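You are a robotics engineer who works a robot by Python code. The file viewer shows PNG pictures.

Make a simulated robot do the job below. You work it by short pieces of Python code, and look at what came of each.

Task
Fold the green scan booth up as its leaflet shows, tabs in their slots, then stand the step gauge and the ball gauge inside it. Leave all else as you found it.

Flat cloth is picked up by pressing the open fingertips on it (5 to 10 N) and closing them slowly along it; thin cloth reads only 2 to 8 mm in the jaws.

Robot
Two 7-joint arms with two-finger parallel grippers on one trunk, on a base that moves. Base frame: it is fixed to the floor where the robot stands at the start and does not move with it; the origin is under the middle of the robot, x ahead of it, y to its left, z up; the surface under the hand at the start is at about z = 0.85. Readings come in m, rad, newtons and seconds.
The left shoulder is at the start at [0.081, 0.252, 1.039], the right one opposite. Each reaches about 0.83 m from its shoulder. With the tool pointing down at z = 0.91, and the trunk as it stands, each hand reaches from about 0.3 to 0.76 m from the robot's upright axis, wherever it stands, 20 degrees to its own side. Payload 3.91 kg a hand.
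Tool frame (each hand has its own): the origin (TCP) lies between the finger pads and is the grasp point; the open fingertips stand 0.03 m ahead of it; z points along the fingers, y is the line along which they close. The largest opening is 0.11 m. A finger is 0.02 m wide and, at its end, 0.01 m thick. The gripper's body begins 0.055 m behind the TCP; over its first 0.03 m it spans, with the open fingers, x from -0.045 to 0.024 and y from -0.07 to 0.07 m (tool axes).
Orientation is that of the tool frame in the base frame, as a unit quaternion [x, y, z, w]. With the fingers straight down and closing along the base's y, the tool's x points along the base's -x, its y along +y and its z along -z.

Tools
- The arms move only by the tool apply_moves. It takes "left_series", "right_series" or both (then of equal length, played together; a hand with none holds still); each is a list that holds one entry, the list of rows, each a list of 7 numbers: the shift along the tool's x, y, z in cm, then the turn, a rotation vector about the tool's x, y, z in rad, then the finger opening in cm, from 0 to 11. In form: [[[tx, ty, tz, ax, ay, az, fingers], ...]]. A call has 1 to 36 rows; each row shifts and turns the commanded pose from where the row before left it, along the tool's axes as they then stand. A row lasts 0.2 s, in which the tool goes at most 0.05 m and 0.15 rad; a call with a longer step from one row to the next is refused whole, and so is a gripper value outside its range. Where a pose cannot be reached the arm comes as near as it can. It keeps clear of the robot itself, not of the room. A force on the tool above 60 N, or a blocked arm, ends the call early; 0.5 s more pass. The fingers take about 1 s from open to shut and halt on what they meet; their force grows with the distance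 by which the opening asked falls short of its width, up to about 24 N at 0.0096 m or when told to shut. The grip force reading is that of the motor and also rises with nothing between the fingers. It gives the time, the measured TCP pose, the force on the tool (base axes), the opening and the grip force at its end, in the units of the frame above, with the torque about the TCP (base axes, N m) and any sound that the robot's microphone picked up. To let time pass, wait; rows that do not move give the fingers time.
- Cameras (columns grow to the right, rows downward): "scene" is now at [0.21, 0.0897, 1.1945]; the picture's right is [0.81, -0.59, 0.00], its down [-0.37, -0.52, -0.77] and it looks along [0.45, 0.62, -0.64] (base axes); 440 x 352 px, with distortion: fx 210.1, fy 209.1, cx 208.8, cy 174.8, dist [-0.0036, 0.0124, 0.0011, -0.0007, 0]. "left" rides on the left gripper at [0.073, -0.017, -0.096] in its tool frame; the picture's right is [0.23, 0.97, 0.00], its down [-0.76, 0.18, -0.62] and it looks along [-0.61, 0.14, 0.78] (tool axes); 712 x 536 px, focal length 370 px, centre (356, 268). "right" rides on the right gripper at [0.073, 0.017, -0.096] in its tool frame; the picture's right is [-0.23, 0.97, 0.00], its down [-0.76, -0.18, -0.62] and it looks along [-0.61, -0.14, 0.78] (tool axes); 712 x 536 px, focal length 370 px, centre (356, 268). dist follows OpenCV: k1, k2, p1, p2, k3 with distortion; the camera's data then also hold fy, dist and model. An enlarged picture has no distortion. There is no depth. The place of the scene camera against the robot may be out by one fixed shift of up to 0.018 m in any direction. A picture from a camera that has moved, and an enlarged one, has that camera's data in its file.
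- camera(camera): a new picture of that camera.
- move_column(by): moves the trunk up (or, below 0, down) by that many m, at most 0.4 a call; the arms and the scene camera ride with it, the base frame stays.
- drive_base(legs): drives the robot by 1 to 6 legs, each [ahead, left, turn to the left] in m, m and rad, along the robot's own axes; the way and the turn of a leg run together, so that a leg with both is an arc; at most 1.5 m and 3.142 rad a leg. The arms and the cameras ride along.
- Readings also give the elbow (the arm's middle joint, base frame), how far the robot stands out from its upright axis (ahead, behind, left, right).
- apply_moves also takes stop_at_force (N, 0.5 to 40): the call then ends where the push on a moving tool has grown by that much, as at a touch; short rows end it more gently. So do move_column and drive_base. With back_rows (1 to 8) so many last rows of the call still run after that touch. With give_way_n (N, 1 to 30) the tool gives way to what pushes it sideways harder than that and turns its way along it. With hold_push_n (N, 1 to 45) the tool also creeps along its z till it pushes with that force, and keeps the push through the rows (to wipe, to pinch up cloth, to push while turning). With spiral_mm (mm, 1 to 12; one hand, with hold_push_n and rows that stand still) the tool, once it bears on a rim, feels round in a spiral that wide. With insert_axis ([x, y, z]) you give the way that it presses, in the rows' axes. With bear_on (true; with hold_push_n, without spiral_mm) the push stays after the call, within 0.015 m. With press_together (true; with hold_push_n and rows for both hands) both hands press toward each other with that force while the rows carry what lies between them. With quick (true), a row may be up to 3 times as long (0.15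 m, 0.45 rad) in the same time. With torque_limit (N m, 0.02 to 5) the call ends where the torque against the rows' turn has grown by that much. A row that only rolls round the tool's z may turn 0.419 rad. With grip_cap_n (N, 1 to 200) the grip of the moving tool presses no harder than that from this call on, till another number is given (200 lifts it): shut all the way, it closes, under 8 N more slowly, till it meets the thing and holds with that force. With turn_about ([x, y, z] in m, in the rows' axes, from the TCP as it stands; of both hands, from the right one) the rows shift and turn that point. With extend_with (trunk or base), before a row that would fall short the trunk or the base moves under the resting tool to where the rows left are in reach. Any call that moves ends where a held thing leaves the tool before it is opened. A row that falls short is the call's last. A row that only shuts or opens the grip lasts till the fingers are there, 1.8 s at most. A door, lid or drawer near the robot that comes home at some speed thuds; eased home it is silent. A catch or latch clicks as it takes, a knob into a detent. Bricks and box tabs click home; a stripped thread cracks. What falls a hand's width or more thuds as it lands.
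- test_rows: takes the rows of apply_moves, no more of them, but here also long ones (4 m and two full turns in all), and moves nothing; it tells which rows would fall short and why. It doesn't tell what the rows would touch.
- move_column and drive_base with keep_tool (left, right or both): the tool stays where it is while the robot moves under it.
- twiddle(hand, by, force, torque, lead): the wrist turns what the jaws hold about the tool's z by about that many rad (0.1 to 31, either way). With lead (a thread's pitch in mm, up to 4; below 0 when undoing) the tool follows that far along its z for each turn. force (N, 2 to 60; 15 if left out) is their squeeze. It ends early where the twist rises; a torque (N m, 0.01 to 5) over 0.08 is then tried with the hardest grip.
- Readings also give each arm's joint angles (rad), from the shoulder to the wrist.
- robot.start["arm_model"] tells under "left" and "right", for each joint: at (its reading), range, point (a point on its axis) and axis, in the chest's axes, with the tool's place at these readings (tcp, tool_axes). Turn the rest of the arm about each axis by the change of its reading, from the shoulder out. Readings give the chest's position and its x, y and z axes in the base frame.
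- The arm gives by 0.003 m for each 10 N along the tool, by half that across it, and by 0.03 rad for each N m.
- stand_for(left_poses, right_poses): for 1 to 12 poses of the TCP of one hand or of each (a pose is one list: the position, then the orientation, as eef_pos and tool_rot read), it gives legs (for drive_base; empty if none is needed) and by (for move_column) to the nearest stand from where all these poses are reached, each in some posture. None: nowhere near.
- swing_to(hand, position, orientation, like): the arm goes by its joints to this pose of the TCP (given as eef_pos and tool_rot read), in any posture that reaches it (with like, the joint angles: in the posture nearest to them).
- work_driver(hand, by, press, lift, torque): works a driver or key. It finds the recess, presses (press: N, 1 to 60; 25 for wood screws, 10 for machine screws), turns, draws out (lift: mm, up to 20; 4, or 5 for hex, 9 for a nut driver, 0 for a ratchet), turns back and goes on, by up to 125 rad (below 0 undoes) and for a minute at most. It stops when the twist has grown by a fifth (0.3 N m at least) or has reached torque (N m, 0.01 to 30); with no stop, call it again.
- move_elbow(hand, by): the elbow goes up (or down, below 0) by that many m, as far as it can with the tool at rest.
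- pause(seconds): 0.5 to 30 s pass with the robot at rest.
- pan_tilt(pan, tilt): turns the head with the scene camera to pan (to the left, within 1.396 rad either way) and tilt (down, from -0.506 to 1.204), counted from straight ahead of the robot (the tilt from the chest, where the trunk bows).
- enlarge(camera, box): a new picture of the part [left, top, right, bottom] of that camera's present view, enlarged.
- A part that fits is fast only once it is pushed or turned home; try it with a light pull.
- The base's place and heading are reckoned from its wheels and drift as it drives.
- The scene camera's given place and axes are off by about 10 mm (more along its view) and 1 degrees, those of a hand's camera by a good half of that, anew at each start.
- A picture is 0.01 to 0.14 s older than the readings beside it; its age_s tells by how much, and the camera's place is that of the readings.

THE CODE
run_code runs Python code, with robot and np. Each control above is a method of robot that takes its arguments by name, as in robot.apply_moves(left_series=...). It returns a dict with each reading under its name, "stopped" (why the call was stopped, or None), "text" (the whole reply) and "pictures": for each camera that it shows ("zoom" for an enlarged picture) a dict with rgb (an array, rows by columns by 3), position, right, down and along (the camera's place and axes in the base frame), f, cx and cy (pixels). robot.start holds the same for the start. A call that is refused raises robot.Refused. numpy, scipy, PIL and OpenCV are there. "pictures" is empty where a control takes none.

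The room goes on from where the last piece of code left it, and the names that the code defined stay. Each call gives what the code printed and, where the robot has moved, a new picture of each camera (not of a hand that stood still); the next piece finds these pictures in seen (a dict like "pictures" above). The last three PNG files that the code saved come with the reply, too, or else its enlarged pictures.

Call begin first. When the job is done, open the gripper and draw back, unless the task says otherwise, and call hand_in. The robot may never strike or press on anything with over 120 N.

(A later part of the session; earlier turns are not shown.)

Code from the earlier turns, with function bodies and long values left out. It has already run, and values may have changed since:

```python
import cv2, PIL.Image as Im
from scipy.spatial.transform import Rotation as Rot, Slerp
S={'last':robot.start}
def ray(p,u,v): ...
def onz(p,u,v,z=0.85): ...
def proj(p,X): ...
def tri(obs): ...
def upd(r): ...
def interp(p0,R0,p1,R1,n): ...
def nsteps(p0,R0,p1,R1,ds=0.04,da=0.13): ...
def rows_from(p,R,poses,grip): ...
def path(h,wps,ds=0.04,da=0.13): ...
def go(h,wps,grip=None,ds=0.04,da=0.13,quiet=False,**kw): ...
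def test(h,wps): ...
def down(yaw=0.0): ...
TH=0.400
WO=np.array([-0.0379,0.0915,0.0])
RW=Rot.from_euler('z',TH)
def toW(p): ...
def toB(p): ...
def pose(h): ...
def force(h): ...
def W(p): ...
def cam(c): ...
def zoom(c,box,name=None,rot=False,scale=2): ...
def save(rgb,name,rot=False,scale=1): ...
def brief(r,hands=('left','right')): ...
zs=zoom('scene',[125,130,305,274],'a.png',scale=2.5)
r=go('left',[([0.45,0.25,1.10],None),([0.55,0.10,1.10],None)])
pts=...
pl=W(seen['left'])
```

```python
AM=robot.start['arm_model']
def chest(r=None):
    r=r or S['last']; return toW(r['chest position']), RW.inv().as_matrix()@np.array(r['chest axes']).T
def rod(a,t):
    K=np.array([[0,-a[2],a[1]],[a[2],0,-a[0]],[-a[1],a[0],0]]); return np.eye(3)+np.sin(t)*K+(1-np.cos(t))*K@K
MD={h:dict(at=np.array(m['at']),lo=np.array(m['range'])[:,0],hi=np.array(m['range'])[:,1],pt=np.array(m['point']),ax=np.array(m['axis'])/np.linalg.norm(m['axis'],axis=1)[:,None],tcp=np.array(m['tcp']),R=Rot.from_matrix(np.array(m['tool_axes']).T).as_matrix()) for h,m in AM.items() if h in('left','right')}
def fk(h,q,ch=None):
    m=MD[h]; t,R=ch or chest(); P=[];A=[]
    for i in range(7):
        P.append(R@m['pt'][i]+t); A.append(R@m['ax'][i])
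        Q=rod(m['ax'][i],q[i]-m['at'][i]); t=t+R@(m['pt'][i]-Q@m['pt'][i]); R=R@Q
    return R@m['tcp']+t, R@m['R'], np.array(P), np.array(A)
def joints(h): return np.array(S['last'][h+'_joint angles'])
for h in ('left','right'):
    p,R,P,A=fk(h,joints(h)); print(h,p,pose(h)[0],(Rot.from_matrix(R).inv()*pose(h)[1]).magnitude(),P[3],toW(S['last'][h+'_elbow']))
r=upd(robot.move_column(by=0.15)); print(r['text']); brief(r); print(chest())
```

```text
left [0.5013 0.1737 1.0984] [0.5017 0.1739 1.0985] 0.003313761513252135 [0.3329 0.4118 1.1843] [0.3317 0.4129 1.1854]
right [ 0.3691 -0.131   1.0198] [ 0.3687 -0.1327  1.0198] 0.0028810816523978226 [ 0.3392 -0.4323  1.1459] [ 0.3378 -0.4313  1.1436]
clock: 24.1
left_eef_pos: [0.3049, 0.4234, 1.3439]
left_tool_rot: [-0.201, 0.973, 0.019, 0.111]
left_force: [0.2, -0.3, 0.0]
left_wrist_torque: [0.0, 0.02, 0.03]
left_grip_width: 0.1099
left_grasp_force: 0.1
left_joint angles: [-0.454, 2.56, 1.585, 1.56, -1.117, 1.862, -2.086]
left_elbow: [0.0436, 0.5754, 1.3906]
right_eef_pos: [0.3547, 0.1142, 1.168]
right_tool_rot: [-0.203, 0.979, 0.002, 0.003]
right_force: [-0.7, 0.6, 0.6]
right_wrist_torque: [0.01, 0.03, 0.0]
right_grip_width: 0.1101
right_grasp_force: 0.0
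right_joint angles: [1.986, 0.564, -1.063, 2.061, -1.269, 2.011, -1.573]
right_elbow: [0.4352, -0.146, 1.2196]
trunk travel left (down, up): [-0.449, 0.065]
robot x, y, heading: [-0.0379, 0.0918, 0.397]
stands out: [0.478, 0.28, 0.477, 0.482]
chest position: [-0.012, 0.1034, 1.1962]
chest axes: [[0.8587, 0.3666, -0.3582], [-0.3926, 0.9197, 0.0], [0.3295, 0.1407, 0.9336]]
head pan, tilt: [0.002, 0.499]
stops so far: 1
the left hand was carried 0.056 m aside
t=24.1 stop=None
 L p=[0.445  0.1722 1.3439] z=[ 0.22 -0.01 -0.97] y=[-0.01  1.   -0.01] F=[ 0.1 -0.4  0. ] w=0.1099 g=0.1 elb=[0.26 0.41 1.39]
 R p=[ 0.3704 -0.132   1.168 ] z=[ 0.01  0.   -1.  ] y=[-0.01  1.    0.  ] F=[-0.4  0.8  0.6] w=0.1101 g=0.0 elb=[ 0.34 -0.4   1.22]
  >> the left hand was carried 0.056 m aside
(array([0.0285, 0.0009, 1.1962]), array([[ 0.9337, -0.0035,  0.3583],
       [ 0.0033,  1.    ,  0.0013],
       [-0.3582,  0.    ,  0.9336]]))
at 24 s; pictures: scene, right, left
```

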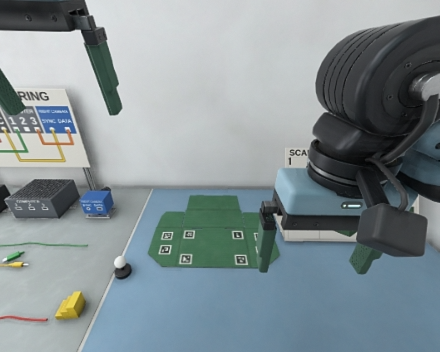

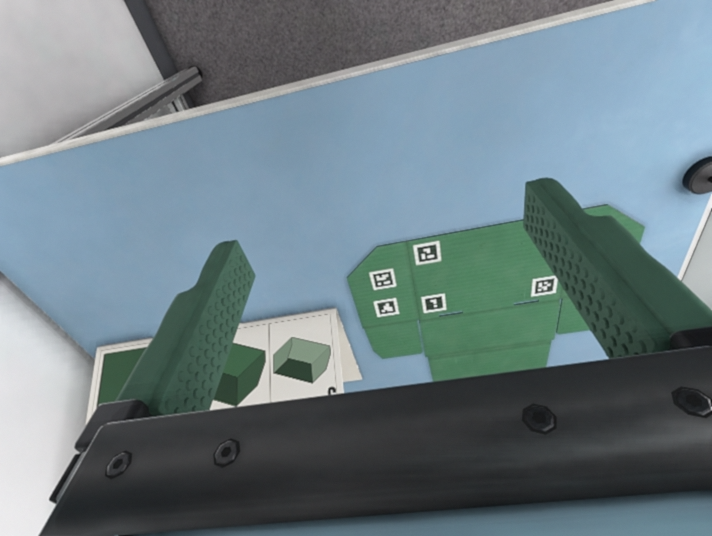

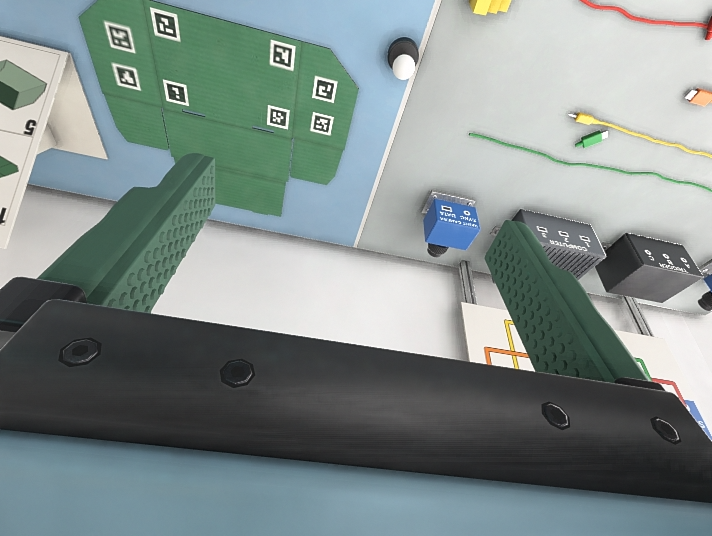

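```python
def ik(h,p,R,q0,ch=None,it=150,ns=True):
    m=MD[h]; q=np.array(q0,float); ch=ch or chest(); Rm=R.as_matrix(); mid=(m['lo']+m['hi'])/2; half=(m['hi']-m['lo'])/2
    for k in range(it):
        x,Q,P,A=fk(h,q,ch); e=np.r_[p-x,0.3*Rot.from_matrix(Rm@Q.T).as_rotvec()]
        J=np.vstack([np.cross(A,x-P).T,0.3*A.T])
        Ji=J.T@np.linalg.inv(J@J.T+1e-4*np.eye(6)); dq=Ji@e
        if ns and k<it-15:
            g=-((q-mid)/half)**5/half*0.15; dq+=(np.eye(7)-Ji@J)@g
        dq*=min(1,0.3/(np.abs(dq).max()+1e-9)); q=np.clip(q+dq,m['lo']+0.01,m['hi']-0.01)
        if not ns and np.linalg.norm(e)<1e-4: break
    x,Q,P,A=fk(h,q,ch); e=np.r_[p-x,0.3*Rot.from_matrix(Rm@Q.T).as_rotvec()]
    return q,np.linalg.norm(e),np.minimum(q-m['lo'],m['hi']-q).min(),P[3]
def iks(h,p,R,n=20,ch=None,show=True):
    m=MD[h]; out=[]; rng=np.random.default_rng(0)
    for k in range(n):
        q,e,mg,el=ik(h,np.array(p,float),R,m['lo']+(m['hi']-m['lo'])*rng.random(7),ch,it=100)
        if e<1e-3 and not any(np.abs(q-o[0]).max()<0.3 for o in out): out.append((q,mg,el))
    out.sort(key=lambda o:-o[1])
    if show:
        for o in out: print(h,o[0].round(2),'margin %.2f'%o[1],'elbow',o[2].round(2))
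    return out
iks('left',[0.5,0.1,1.0],down()); iks('right',[0.5,-0.1,1.0],down())
print(cv2.__version__, hasattr(cv2,'aruco'))
pl=W(seen['left'])
if hasattr(cv2,'aruco'):
    for d in ['DICT_4X4_50','DICT_4X4_1000','DICT_APRILTAG_16h5']:
        det=cv2.aruco.ArucoDetector(cv2.aruco.getPredefinedDictionary(getattr(cv2.aruco,d)))
        c,i,rej=det.detectMarkers(cv2.resize(pl['rgb'],None,fx=3,fy=3,interpolation=cv2.INTER_CUBIC)); print(d,i,len(rej))
```

```text
left [ 2.    0.45 -1.65  1.65 -1.52  1.51 -1.95] margin 0.50 elbow [0.36 0.37 1.21]
left [ 1.87  0.45 -1.48  1.65  1.52 -1.64  1.19] margin 0.37 elbow [0.36 0.37 1.17]
right [ 2.    0.47 -1.65  1.66 -1.52  1.51 -1.95] margin 0.49 elbow [ 0.36 -0.37  1.21]
right [ 1.87  0.47 -1.48  1.66  1.52 -1.64  1.19] margin 0.37 elbow [ 0.36 -0.37  1.17]
4.12.0 True
DICT_4X4_50 None 14
DICT_4X4_1000 [[333]
 [296]] 12
DICT_APRILTAG_16h5 None 14
at 24 s; pictures: none, as the robot has not moved
```

```python
def swing(h,p,R,like=None):
    kw={} if like is None else dict(like=[float(x) for x in like])
    r=upd(robot.swing_to(hand=h,position=[float(x) for x in toB(p)],orientation=[float(x) for x in (RW*R).as_quat()],**kw)); brief(r,(h,)); print(r[h+'_joint angles']); return r
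CAL=[('left',pl),('right',W(seen['right'])),('scene',W(seen['scene']))]
o=iks('left',[0.42,0.22,1.12],down())
try: r=swing('left',[0.42,0.22,1.12],down(),o[0][0])
except robot.Refused as e: print(e)
```

```text
left [ 2.28  0.86 -1.6   2.01 -1.27  1.68 -1.99] margin 0.33 elbow [0.27 0.49 1.27]
left [ 2.19  0.86 -1.5   2.01  1.84 -1.74  1.17] margin 0.27 elbow [0.28 0.49 1.25]
left [-0.48  2.35  1.06  2.01  2.03 -1.41  1.05] margin 0.21 elbow [0.24 0.47 1.35]
left [-0.47  2.36  1.04  2.01 -1.1   1.4  -2.1 ] margin 0.21 elbow [0.24 0.47 1.35]
t=31.1 stop=None
 L p=[0.4204 0.2198 1.119 ] z=[-0. -0. -1.] y=[ 0.  1. -0.] F=[ 0.2 -0.3  0.4] w=0.1099 g=0.1 elb=[0.27 0.49 1.27]
[2.231, 0.864, -1.59, 2.007, -1.293, 1.679, -1.991]
at 31 s; pictures: scene, left
```

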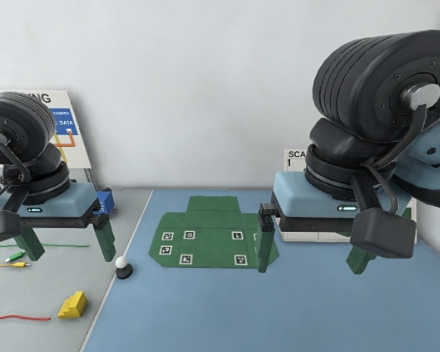

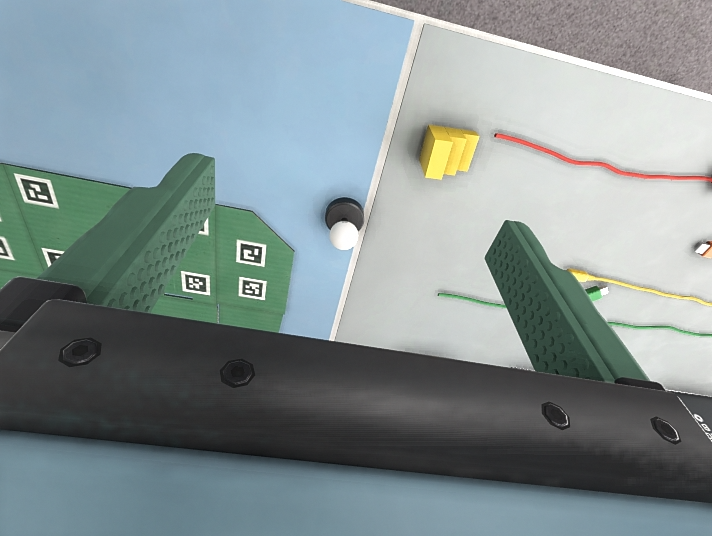

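```python
def snap(c):
    r=robot.camera(camera=c); p=W(r['pictures'][c]); p['cam']=c
    if c!='scene': p['tool']=pose(c)
    else: p['head']=S['last']['head pan, tilt']
    return p
def tl(yaw=0,fwd=0,side=0):
    # fwd>0: fingers lean toward +x ; side>0: fingers lean toward +y ; then yaw about the vertical
    return Rot.from_euler('z',np.radians(yaw))*Rot.from_euler('x',np.radians(side))*Rot.from_euler('y',-np.radians(fwd))*down()
r=go('right',[([0.40,-0.26,1.13],None)])
CAL=[snap('left')]
for p,R in [([0.55,0.06,1.10],tl(0,15)),([0.60,0.0,1.02],tl(-10,15)),([0.60,0.08,1.05],tl(-45,15)),([0.60,0.05,1.15],tl(20,10,-15)),([0.50,0.05,1.0],tl(-10,40))]:
    r=go('left',[(p,R)],quiet=True); print(r['stopped'],pose('left')[0]); CAL.append(snap('left'))
save(np.vstack([np.hstack([v['rgb'] for v in CAL[:3]]),np.hstack([v['rgb'] for v in CAL[3:]])]),'a.png',scale=0.7)
```

```text
t=32.5 stop=None
 L p=[0.4199 0.2205 1.1198] z=[-0. -0. -1.] y=[ 0.  1. -0.] F=[-0.5 -0.7  0.2] w=0.1099 g=0.1 elb=[0.27 0.49 1.26]
 R p=[ 0.4003 -0.2607  1.13  ] z=[ 0.  0. -1.] y=[-0.01  1.    0.  ] F=[ 0.2 -0.2  0.3] w=0.1101 g=0.0 elb=[ 0.25 -0.52  1.24]
None [0.5501 0.0609 1.1005]
None [ 0.6012 -0.0017  1.0217]
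None [0.5996 0.0818 1.0492]
None [0.6016 0.0479 1.149 ]
None [0.4993 0.0498 1.0011]
at 41 s; pictures: scene, right, left, a.png
```

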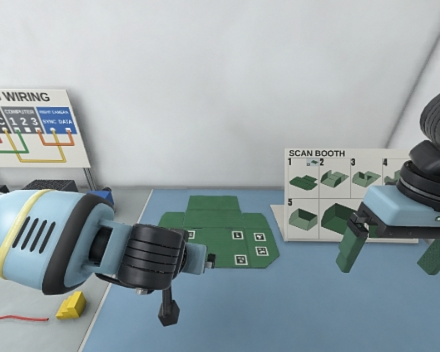

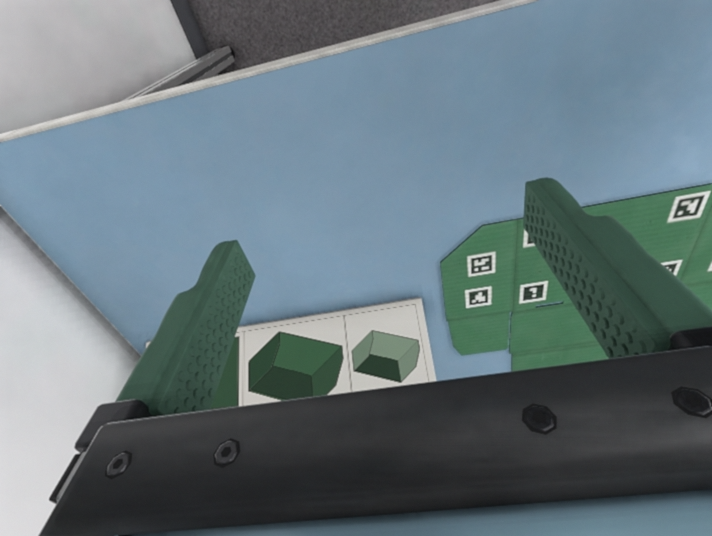

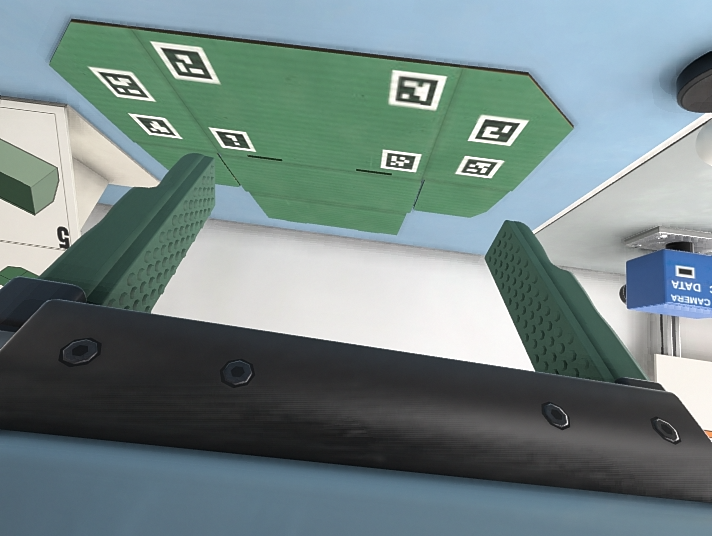

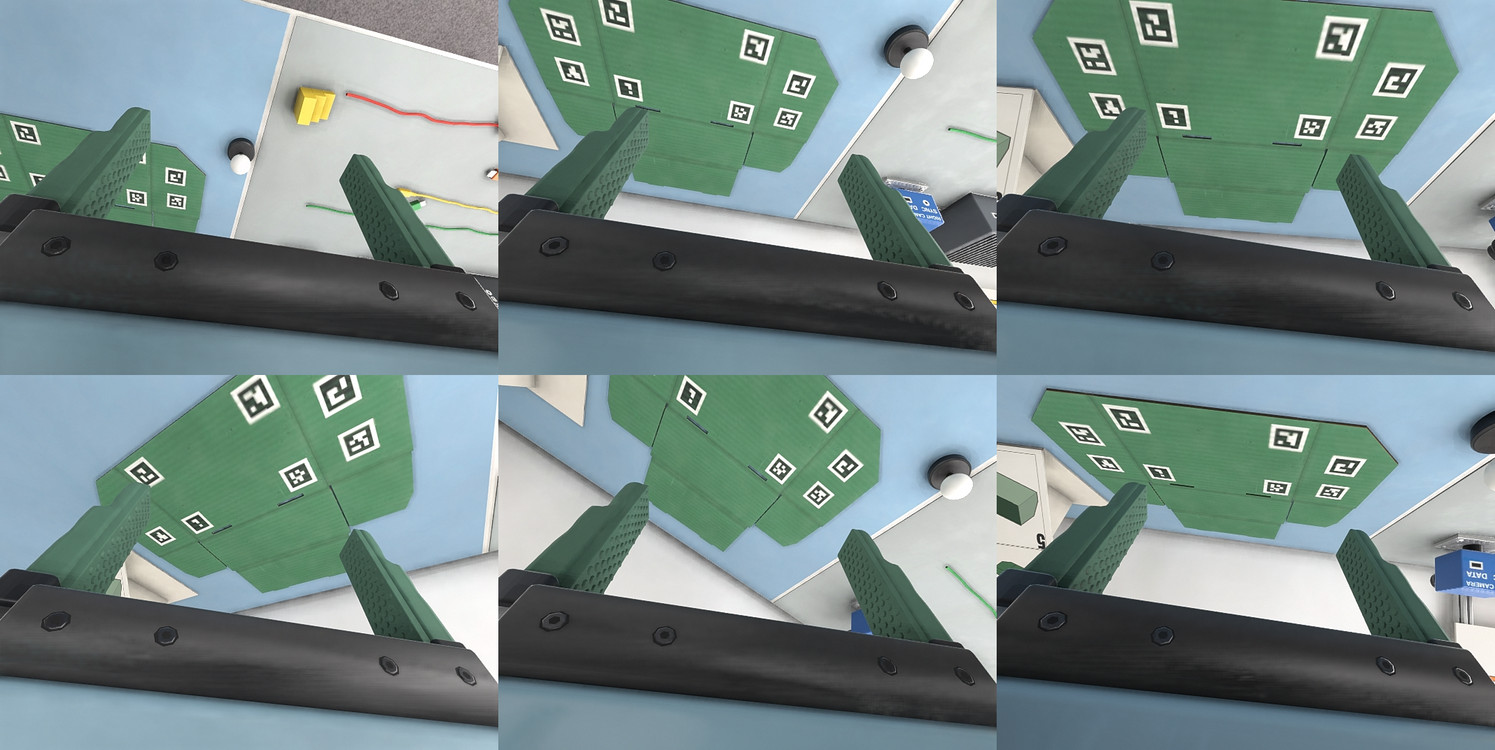

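```python
r=go('left',[([0.45,0.12,1.08],tl(0,15)),([0.42,0.27,1.12],tl(0,0))],quiet=True)
CAL.append(snap('scene')); CAL.append(snap('right'))
for p,R in [([0.53,-0.08,1.10],tl(0,15)),([0.57,-0.02,1.02],tl(10,15)),([0.56,-0.10,1.05],tl(45,15)),([0.57,-0.05,1.15],tl(-20,10,15)),([0.49,-0.06,1.01],tl(10,40))]:
    r=go('right',[(p,R)],quiet=True); print(r['stopped'],pose('right')[0]); CAL.append(snap('right'))
r=go('right',[([0.45,-0.14,1.08],tl(0,15)),([0.40,-0.26,1.13],tl(0,0))],quiet=True)
def quads(rgb,dbg=False):
    k=3; im=cv2.resize(rgb,None,fx=k,fy=k,interpolation=cv2.INTER_CUBIC).astype(float)
    g=cv2.GaussianBlur(im[...,0],(0,0),1.5); out=[]
    for thr in (135,120,150,105):
        m=(g>thr).astype(np.uint8)
        cs,hi=cv2.findContours(m,cv2.RETR_CCOMP,cv2.CHAIN_APPROX_NONE)
        for c,h in zip(cs,hi[0]):
            if h[3]!=-1 or h[2]==-1: continue
            a=cv2.contourArea(c)
            if a<500 or a>200000: continue
            ap=cv2.approxPolyDP(c,0.03*cv2.arcLength(c,True),True)
            if len(ap)!=4 or not cv2.isContourConvex(ap) or abs(cv2.contourArea(ap)/a-1)>0.15: continue
            P=ap[:,0].astype(float); C=c[:,0].astype(float); L=[]; ok=True
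            if C.min()<2 or C[:,0].max()>im.shape[1]-3 or C[:,1].max()>im.shape[0]-3: continue
            for i in range(4):
                A,B=P[i],P[(i+1)%4]; d=(B-A); l=np.linalg.norm(d); d/=l; t=(C-A)@d/l; n=np.abs((C-A)@[-d[1],d[0]])
                s=C[(t>0.15)&(t<0.85)&(n<max(4,0.08*l))]
                if len(s)<5: ok=False;break
                mu=s.mean(0); u,sv,vt=np.linalg.svd(s-mu,full_matrices=False)
                if sv[1]/np.sqrt(len(s))>1.2: ok=False
                L.append(np.r_[vt[1],-vt[1]@mu])
            if not ok: continue
            X=np.array([np.cross(L[i-1],L[i]) for i in range(4)]); X/=X[:,2:]
            ce=np.cross(np.cross(X[0],X[2]),np.cross(X[1],X[3])); ce=(ce[:2]/ce[2]+0.5)/k
            if not any(np.linalg.norm(ce-o[0])<4 for o in out): out.append((ce,(X[:,:2]+0.5)/k))
    return out
for v in CAL:
    v['q']=quads(v['rgb']); print(v['cam'],[onz(v,*c,0.853)[:2].round(3).tolist() for c,_ in v['q']])
```

```text
None [ 0.5308 -0.0757  1.1011]
None [ 0.5675 -0.0204  1.0199]
None [ 0.5585 -0.1011  1.0495]
None [ 0.5716 -0.051   1.15  ]
None [ 0.4884 -0.0607  1.009 ]
left [[0.693, 0.142], [0.7, 0.07], [0.635, 0.138], [0.603, -0.092]]
left [[0.869, 0.555], [0.693, 0.143], [0.7, 0.071], [0.7, -0.091], [0.635, 0.138], [0.694, -0.163], [0.602, 0.07], [0.636, -0.158]]
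left [[0.694, 0.144], [0.701, 0.072], [0.703, -0.09], [0.636, 0.139], [0.638, -0.158], [0.604, 0.071]]
left [[0.695, -0.161], [0.702, -0.089], [0.701, 0.072], [0.694, 0.143]]
left [[0.692, 0.141], [0.699, 0.07], [0.635, 0.136], [0.602, 0.069]]
left [[0.904, 0.507], [0.689, 0.14], [0.696, 0.069], [0.697, -0.09], [0.633, 0.136], [0.691, -0.162], [0.6, 0.069], [0.634, -0.157], [0.601, -0.091]]
scene [[0.637, -0.093], [0.639, 0.072], [0.671, -0.164], [0.675, 0.141], [0.734, 0.145], [0.73, -0.169], [0.739, -0.095]]
right [[0.71, -0.157], [0.717, -0.084], [0.651, -0.153]]
right [[0.709, -0.159], [0.716, -0.085], [0.716, 0.079], [0.65, -0.154], [0.708, 0.153], [0.616, -0.086], [0.65, 0.148], [0.616, 0.079]]
right [[0.706, -0.16], [0.714, -0.086], [0.714, 0.078], [0.648, -0.155], [0.648, 0.147], [0.614, -0.087], [0.614, 0.078]]
right [[0.7, 0.157], [0.707, 0.083], [0.641, 0.152], [0.707, -0.082], [0.608, 0.083], [0.7, -0.155], [0.608, -0.082], [0.642, -0.15]]
right [[0.711, -0.164], [0.718, -0.09], [0.653, -0.159], [0.619, -0.09], [0.718, 0.074]]
right [[0.713, -0.161], [0.72, -0.086], [0.721, 0.083], [0.653, -0.156], [0.714, 0.159], [0.618, -0.086], [0.653, 0.153], [0.618, 0.082]]
at 53 s; pictures: scene, right, left
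```

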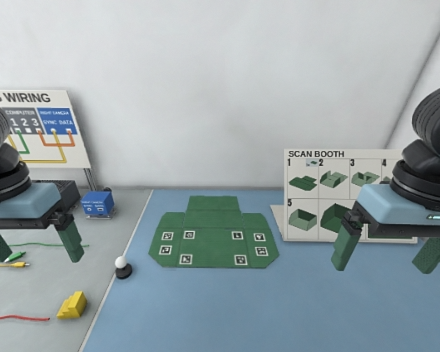

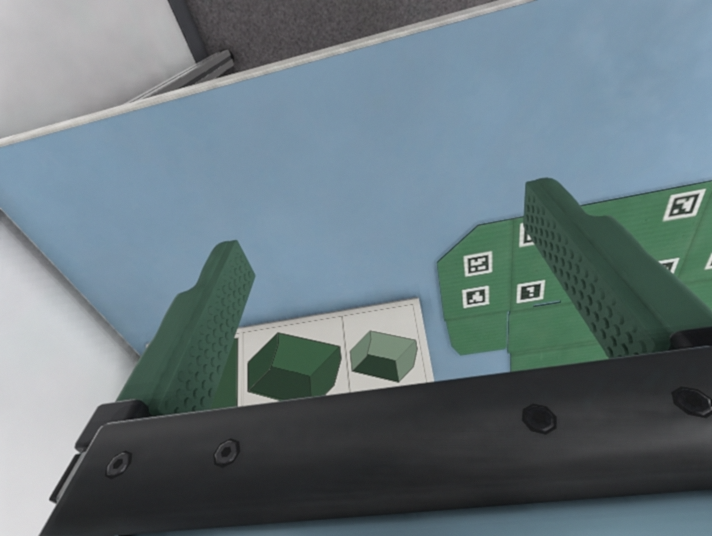

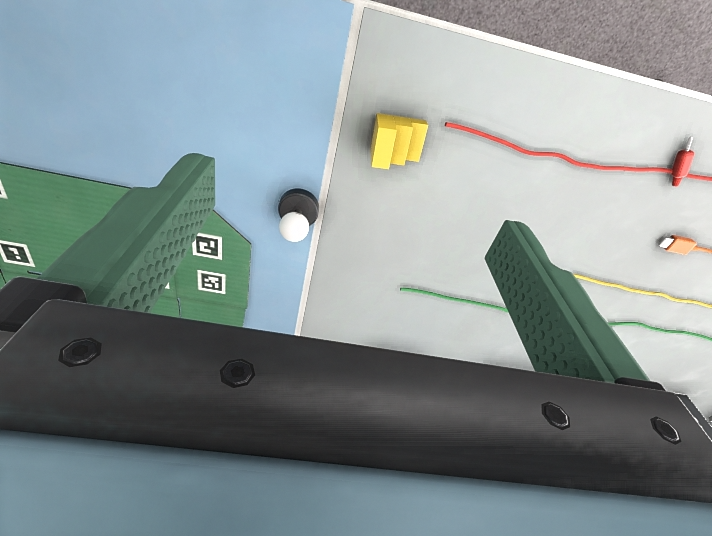

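```python
from scipy.optimize import least_squares
for pan,tilt in [(0.5,0.5),(-0.5,0.7),(0,0.9),(0,0.3),(0,0.65)]:
    upd(robot.pan_tilt(pan=pan,tilt=tilt)); s=snap('scene'); c=proj(s,[0.69,-0.01,0.853])
    l=int(np.clip(c[0]-75,0,290)); t=int(np.clip(c[1]-60,0,232))
    z=zoom('scene',[l,t,l+150,t+120]); z['cam']='scene'; z['q']=quads(z['rgb']); print(len(z['q'])); CAL.append(z)
M0=np.array([[0.61,0.075],[0.61,-0.088],[0.708,0.075],[0.708,-0.088],[0.643,0.143],[0.70,0.148],[0.643,-0.157],[0.70,-0.161]])
OBS=[]
for v in CAL:
    if v['cam']=='scene' and 'dist' in v: continue
    for c,_ in v['q']:
        x=onz(v,*c,0.853)[:2]-([0.03,0] if v['cam']=='scene' else [0,0]); d=np.linalg.norm(M0-x,axis=1)
        if d.min()<0.025: OBS.append((v,int(d.argmin()),c))
def fix(p,x):
    q=dict(p); B=np.array([p['right'],p['down'],p['along']]).T
    u,_,vt=np.linalg.svd(B); B=u@vt
    q['position']=p['position']+B@x[:3]+x[7:10]; B=B@Rot.from_rotvec(x[3:6]).as_matrix()
    q['right'],q['down'],q['along']=B.T; q['f']=p['f']*(1+x[6])
    if 'fy' in p: q['fy']=p['fy']*(1+x[6])
    return q
CI={'left':0,'right':1,'scene':2}
def res(x):
    C=x[:30].reshape(3,10); X=x[30:].reshape(8,3); r=[]
    for v,i,c in OBS: r+=list((proj(fix(v,C[CI[v['cam']]]),X[i])-c)/0.7)
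    for k in range(3):
        r+=list(C[k,:3]/(0.006 if k<2 else 0.012))+list(C[k,3:6]/0.015)+[C[k,6]/0.005]+list(C[k,7:]/(1e-4 if k<2 else 0.01))
    return np.array(r)
sol=least_squares(res,np.r_[np.zeros(30),np.c_[M0,np.full(8,0.853)].ravel()],loss='soft_l1',x_scale=0.01)
CC=sol.x[:30].reshape(3,10); MK=sol.x[30:].reshape(8,3); print(CC); print(MK); e=sol.fun[:2*len(OBS)]*0.7; print(len(OBS),e.std(),np.abs(e).max())
```

```text
8
8
8
8
8
[[-0.0016 -0.0006  0.0016 -0.0034 -0.0016 -0.0006  0.0022  0.     -0.      0.    ]
 [-0.0046 -0.0069 -0.001   0.001  -0.0114 -0.0072 -0.0043 -0.      0.     -0.    ]
 [-0.0004  0.0026 -0.0039 -0.0186 -0.0118 -0.0072 -0.0008 -0.0075 -0.0079 -0.0053]]
[[ 0.6055  0.0684  0.8514]
 [ 0.6055 -0.0934  0.8521]
 [ 0.7032  0.0687  0.8517]
 [ 0.7042 -0.0933  0.8512]
 [ 0.6385  0.136   0.8515]
 [ 0.6958  0.1404  0.8518]
 [ 0.6399 -0.1613  0.8511]
 [ 0.6975 -0.1662  0.8513]]
112 0.47404044900913495 1.9548305595681512
at 60 s; pictures: scene, 076_zoom.png, 079_zoom.png, 082_zoom.png
```

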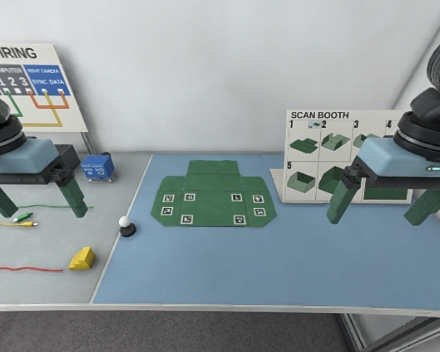

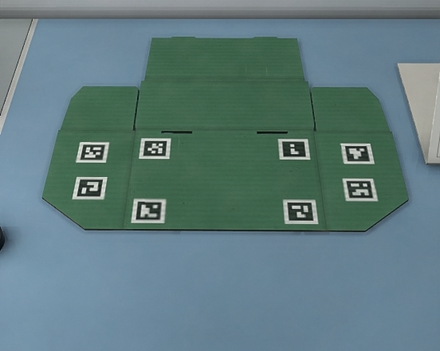

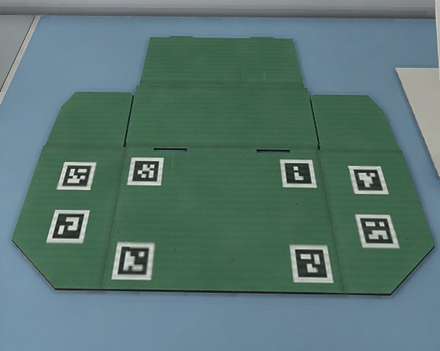

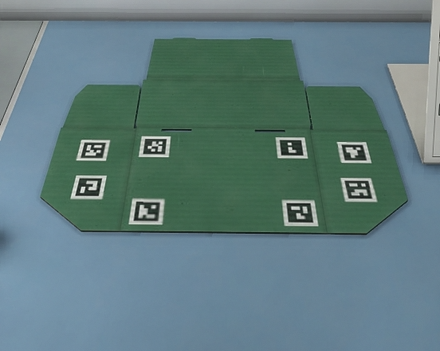

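```python
def F(p,c=None): 
    return fix(p,CC[CI[c or p['cam']]])
def pic(c):
    p=snap(c); return F(p)
def zm(c,X,half=60,name=None,scale=2):
    s=pic(c); uv=proj(s,X) if len(X)==3 else np.array(X); H,Wd=s['rgb'].shape[:2]; hh=half*H/Wd
    l=int(np.clip(uv[0]-half,0,Wd-2*half)); t=int(np.clip(uv[1]-hh,0,H-2*hh))
    z=F(zoom(c,[l,t,l+2*half,t+int(2*hh)]),c); z['cam']=c
    if name: save(z['rgb'],name,False,scale)
    return z
def ortho(p,xr,yr,z,res=0.0004,grid=0.01,name=None):
    xs=np.arange(xr[1],xr[0],-res); ys=np.arange(yr[1],yr[0],-res)
    X=np.stack([*np.meshgrid(xs,ys,indexing='ij'),np.full((len(xs),len(ys)),z)],-1)-p['position']
    d=X@p['along']; u=p['cx']+p['f']*(X@p['right'])/d-0.5; v=p['cy']+p.get('fy',p['f'])*(X@p['down'])/d-0.5
    im=cv2.remap(np.ascontiguousarray(p['rgb']),u.astype(np.float32),v.astype(np.float32),cv2.INTER_CUBIC)
    for x in np.arange(np.ceil(xr[0]/grid)*grid,xr[1],grid):
        j=int(round((xr[1]-x)/res)); big=abs(x/0.05-round(x/0.05))<1e-3; cv2.line(im,(0,j),(14 if big else 6,j),(255,0,0),1)
        if big: cv2.putText(im,'%.2f'%x,(16,j+4),0,0.4,(255,0,0),1)
    for y in np.arange(np.ceil(yr[0]/grid)*grid,yr[1],grid):
        j=int(round((yr[1]-y)/res)); big=abs(y/0.05-round(y/0.05))<1e-3; cv2.line(im,(j,0),(j,14 if big else 6),(255,0,0),1)
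        if big: cv2.putText(im,'%.2f'%y,(j-15,26),0,0.4,(255,0,0),1)
    if name: save(im,name)
    return im
_=ortho(F(CAL[2]),(0.56,0.96),(-0.25,0.23),0.8515,name='a.png')
_=ortho(F(CAL[-1]),(0.56,0.96),(-0.25,0.23),0.8515,name='b.png')
z=zm('left',(340,190),120,'c.png',1.5)
```

```text
at 60 s; pictures: a.png, b.png, c.png
```

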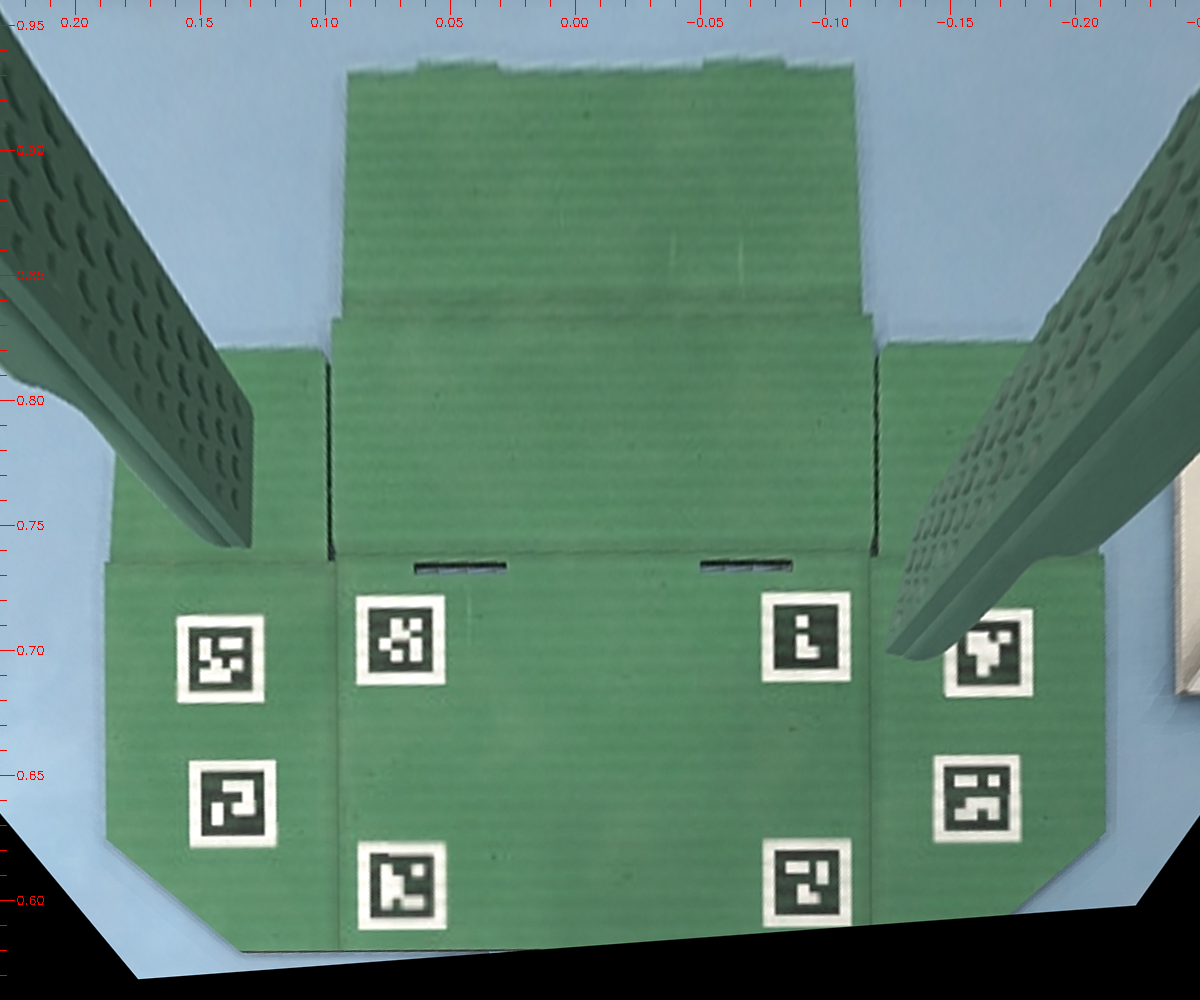

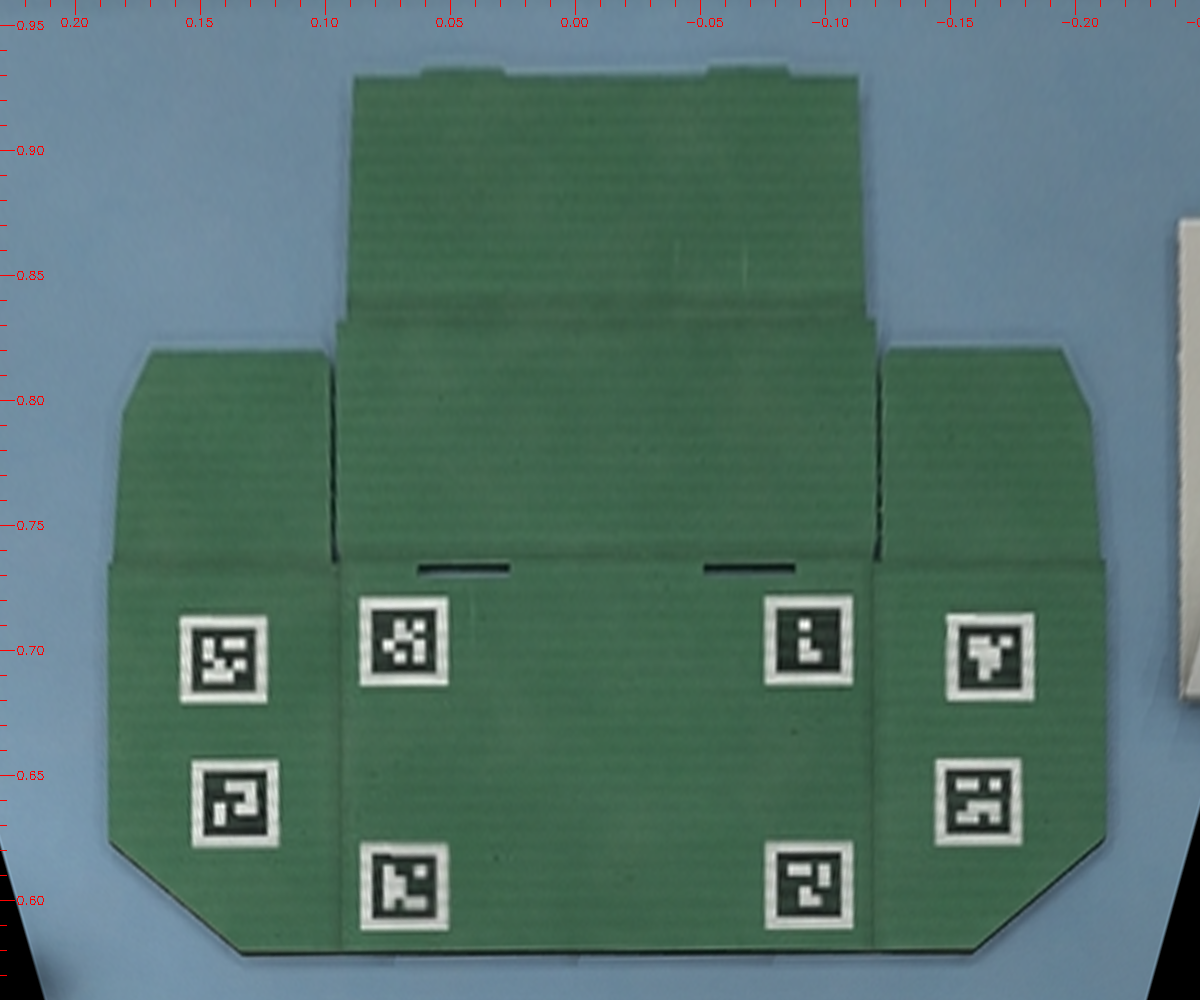

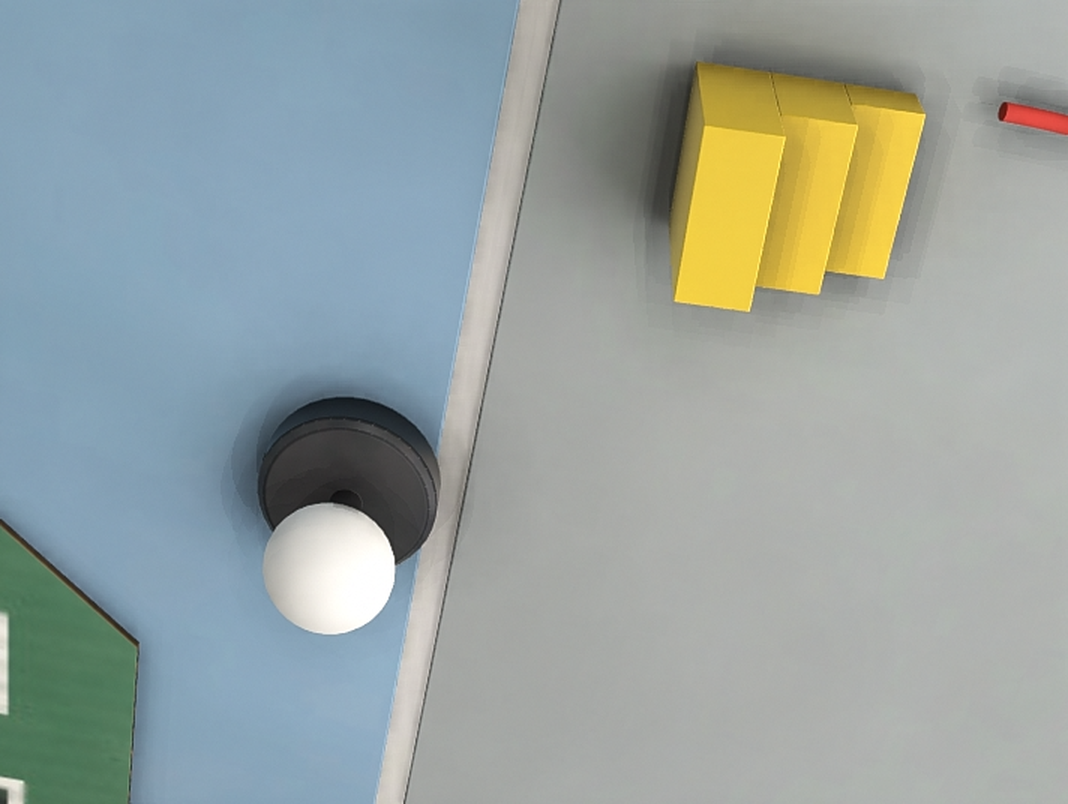

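```python
s=pic('scene')
for uv in [(95,304),(300,307),(430,308),(128,233),(283,202),(272,170)]: print(uv,onz(s,*uv,0.8495))
pL=pic('left'); pR=pic('right')
print(onz(pL,352,3,0.8495),onz(pL,700,97,0.8495),onz(pR,5,145,0.8495),onz(pR,520,8,0.8495))
for R in (tl(0,0),tl(0,20),tl(-30,30)):
    p=np.array([0.64,-0.0125,0.852])-R.apply([0,0,0.03]); print(ik('left',p,R,joints('left')))
p,R=pose('right'); z=zm('scene',p+R.apply([0,0.06,0.0]),35,'a.png',2)
z=zm('left',(500,260),70,'b.png',1)
z=zm('left',(190,200),70,'c.png',1)
```

```text
(95, 304) [0.3669 0.2479 0.8495]
(300, 307) [ 0.3675 -0.2018  0.8495]
(430, 308) [ 0.375  -0.4791  0.8495]
(128, 233) [0.5539 0.2355 0.8495]
(283, 202) [ 0.6867 -0.2483  0.8495]
(272, 170) [ 0.8674 -0.2508  0.8495]
[0.3684 0.2537 0.8495] [0.3648 0.5799 0.8495] [ 0.3719 -0.6346  0.8495] [ 0.3738 -0.1187  0.8495]
(array([ 1.7394, -0.2386, -1.6761,  0.3697, -1.5775,  1.3739, -2.5263]), np.float64(0.022837663705842094), np.float64(0.16283425888440686), array([0.3549, 0.1468, 1.1321]))
(array([ 1.7516, -0.027 , -1.7387,  0.9224, -1.9269,  1.1508, -2.0741]), np.float64(3.1033395058512144e-16), np.float64(0.37440109954719447), array([0.3704, 0.216 , 1.1314]))
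(array([ 1.7656,  0.1675, -1.8014,  1.1897, -1.9674,  0.8395, -2.4468]), np.float64(6.255694745658775e-16), np.float64(0.5552072756452846), array([0.3718, 0.2812, 1.1339]))
at 60 s; pictures: a.png, b.png, c.png
```

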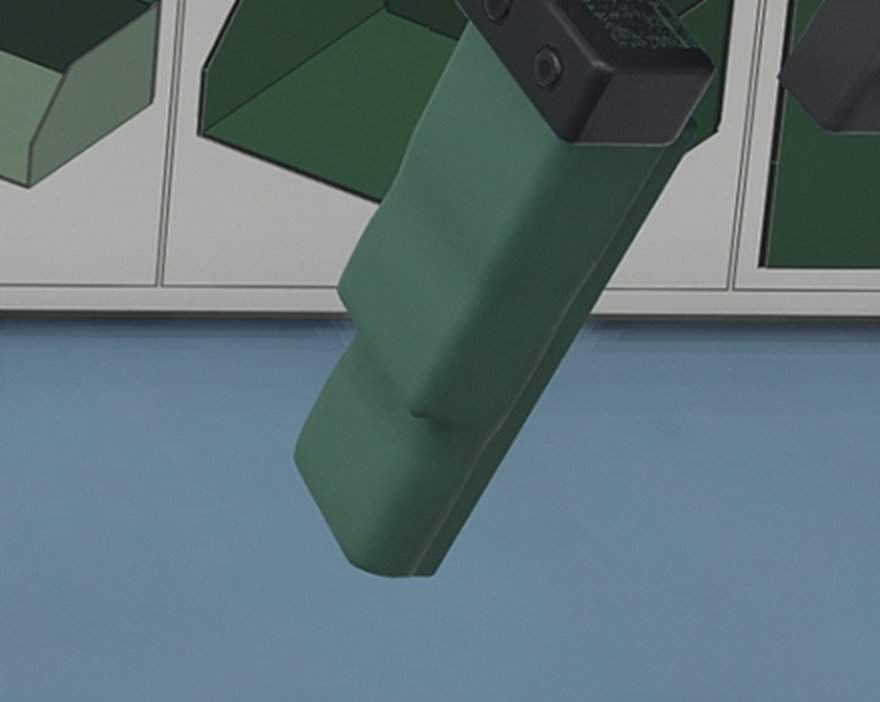

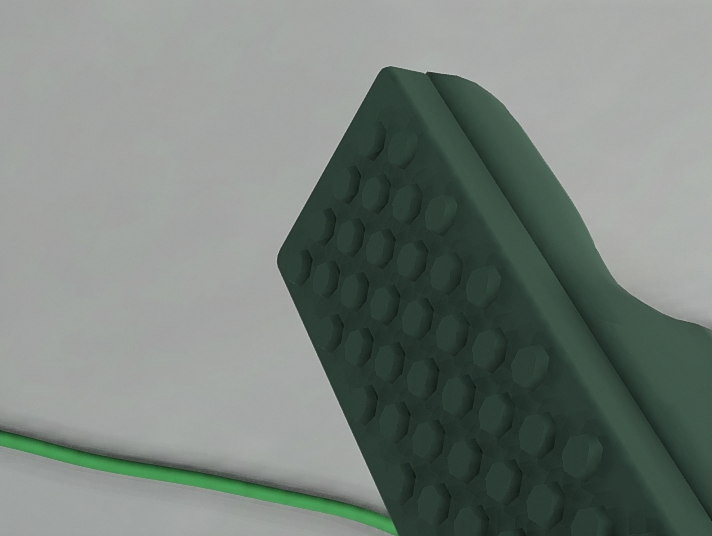

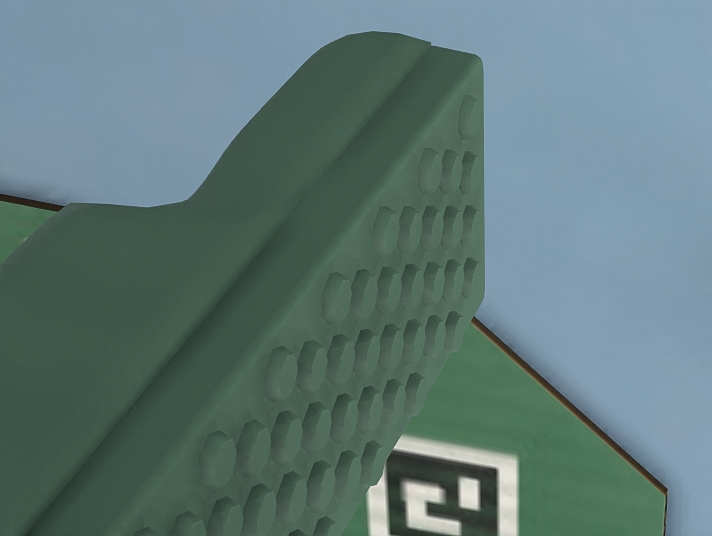

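```python
def tip2tcp(t,R,off=(0,0,0.03)): return np.array(t,float)-R.apply(off)
def lowest(h):
    p,R=pose(h); w=S['last'][h+'_grip_width']/2
    C=np.array([[sx*0.01,sy*(w+d),0.03] for sx in(-1,1) for sy in (-1,1) for d in (0,0.008)]); X=p+R.apply(C); return X[X[:,2].argmin()]
R=tl(0,20)
r=go('left',[([0.52,0.08,1.05],R),(tip2tcp([0.64,-0.0125,0.875],R),R)])
r=go('left',[(tip2tcp([0.64,-0.0125,0.845],R),R)],ds=0.002,stop_at_force=3)
print(lowest('left'))
```

```text
t=63.2 stop=None
 L p=[ 0.6291 -0.0145  0.9031] z=[ 0.34  0.   -0.94] y=[0. 1. 0.] F=[-0.1 -0.2 -0.2] w=0.1099 g=0.0 elb=[0.38 0.22 1.16]
 R p=[ 0.4001 -0.2548  1.1321] z=[ 0. -0. -1.] y=[ 0.  1. -0.] F=[-0.6  0.5 -0.2] w=0.1101 g=0.1 elb=[ 0.24 -0.52  1.25]
t=66.0 stop=stopped in row 12 (left hand): the force on the tool changed by as much as was asked; the commanded pose now lies on the row's line, as far along as the tool got
 L p=[ 0.6305 -0.0112  0.8842] z=[ 0.34  0.   -0.94] y=[-0.  1.  0.] F=[0.3 0.2 0.6] w=0.1099 g=0.0 elb=[0.38 0.22 1.14]
 R p=[ 0.4    -0.2547  1.1319] z=[ 0.  0. -1.] y=[0. 1. 0.] F=[-0.2  0.3 -0.7] w=0.1101 g=0.0 elb=[ 0.24 -0.52  1.25]
  >> stopped in row 12 (left hand): the force on the tool changed by as much as was asked; the commanded pose now lies on the row's line, as far along as the tool got
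[ 0.6315 -0.0741  0.8524]
at 66 s; pictures: scene, left
```

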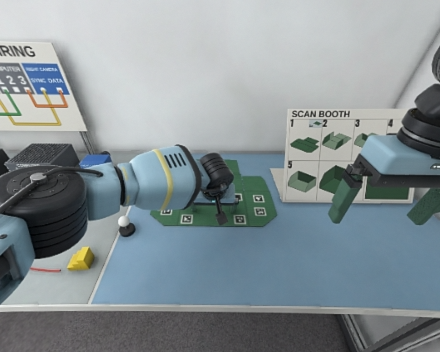

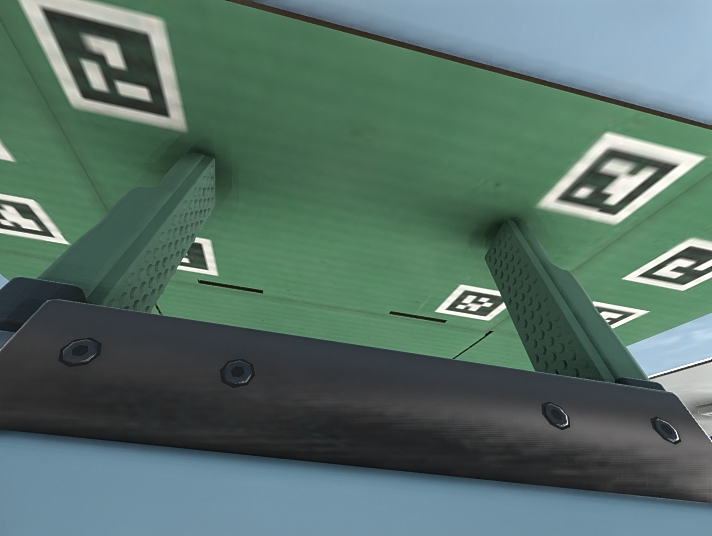

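```python
p,R=pose('left')
r=go('left',[(p+[-0.06,0,0],None)],ds=0.005,hold_push_n=5)
```

```text
t=69.0 stop=None
 L p=[ 0.5749 -0.013   0.8851] z=[ 0.35  0.   -0.94] y=[-0.  1.  0.] F=[ 3.2 -0.1 11.3] w=0.1098 g=0.0 elb=[0.38 0.25 1.16]
 R p=[ 0.3997 -0.2549  1.132 ] z=[ 0.  0. -1.] y=[0. 1. 0.] F=[0.2 0.2 0.1] w=0.1101 g=0.2 elb=[ 0.24 -0.52  1.25]
at 69 s; pictures: scene, left
```

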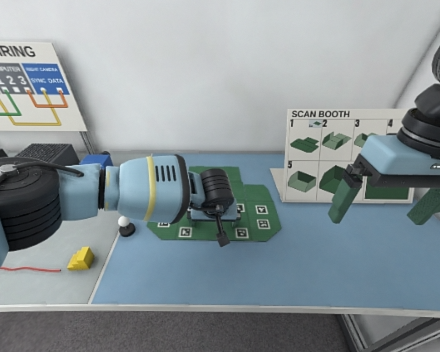

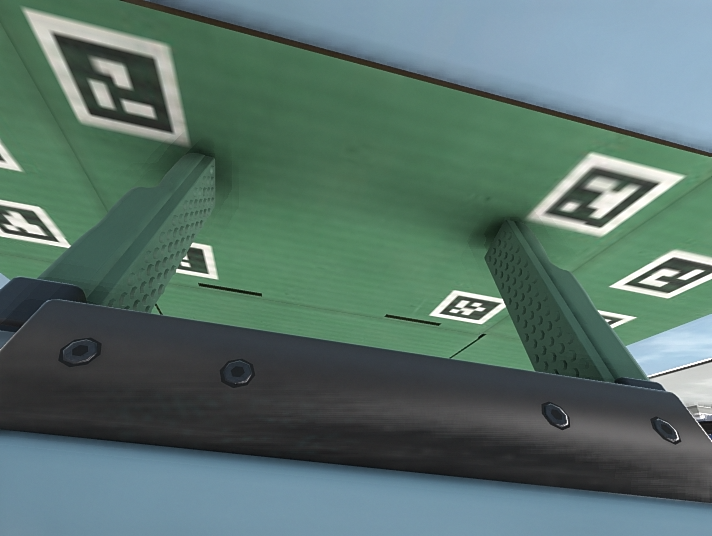

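```python
ZT=0.8495; ZB=0.8517
MB=np.array([[0.0255,0.081],[0.0255,-0.081],[0.1237,0.081],[0.1237,-0.081]])
BP=np.array([0.528,-0.014,0.0])
def b2w(u,v,h=0.0,bp=None):
    x,y,a=BP if bp is None else bp
    return np.array([x+u*np.cos(a)-v*np.sin(a), y+u*np.sin(a)+v*np.cos(a), ZB+h])
def locate(pics,guess=None,tol=0.025):
    global BP
    g=BP if guess is None else np.array(guess,float); pr=[]
    for p in pics:
        for c,cs in quads(p['rgb']):
            X=onz(p,*c,ZB); d=[np.linalg.norm(b2w(*m,bp=g)-X) for m in MB]; i=int(np.argmin(d))
            Q=np.array([onz(p,*k,ZB) for k in cs]); sd=np.linalg.norm(Q-np.roll(Q,1,0),axis=1)
            if d[i]<tol and np.abs(sd-0.035).max()<0.005:
                for q in Q:
                    cn=[MB[i]+[a*0.0176,b*0.0176] for a in(-1,1) for b in(-1,1)]
                    j=np.argmin([np.linalg.norm(b2w(*m,bp=g)-b2w(*MB[i],bp=g)-(q-X)) for m in cn]); pr.append((cn[j],q))
    if not pr: print('no markers'); return None
    s=least_squares(lambda x:np.concatenate([(b2w(*m,bp=x)-q)[:2] for m,q in pr]),g)
    BP=s.x; print('BP',BP,'deg %.1f'%np.degrees(BP[2]),'n',len(pr)//4,'rms %.4f'%s.fun.std()); return BP
locate([pic('left')])
p,R=pose('left')
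r=go('left',[(p+[-0.115,-0.01,0.0005],None)],ds=0.005,hold_push_n=5)
locate([pic('left')],BP+[-0.11,-0.01,0])
```

```text
BP [ 0.5289 -0.0123 -0.0032] deg -0.2 n 2 rms 0.0010
t=74.2 stop=None
 L p=[ 0.4596 -0.021   0.8844] z=[ 0.35 -0.   -0.94] y=[-0.  1. -0.] F=[ 3.5 -0.1 10.4] w=0.1099 g=0.0 elb=[0.38 0.27 1.16]
 R p=[ 0.3999 -0.2546  1.132 ] z=[ 0.  0. -1.] y=[0. 1. 0.] F=[ 0.3 -0.4 -0.3] w=0.1101 g=0.0 elb=[ 0.24 -0.52  1.25]
BP [ 0.4268 -0.0218 -0.006 ] deg -0.3 n 1 rms 0.0004
at 74 s; pictures: scene, left
```

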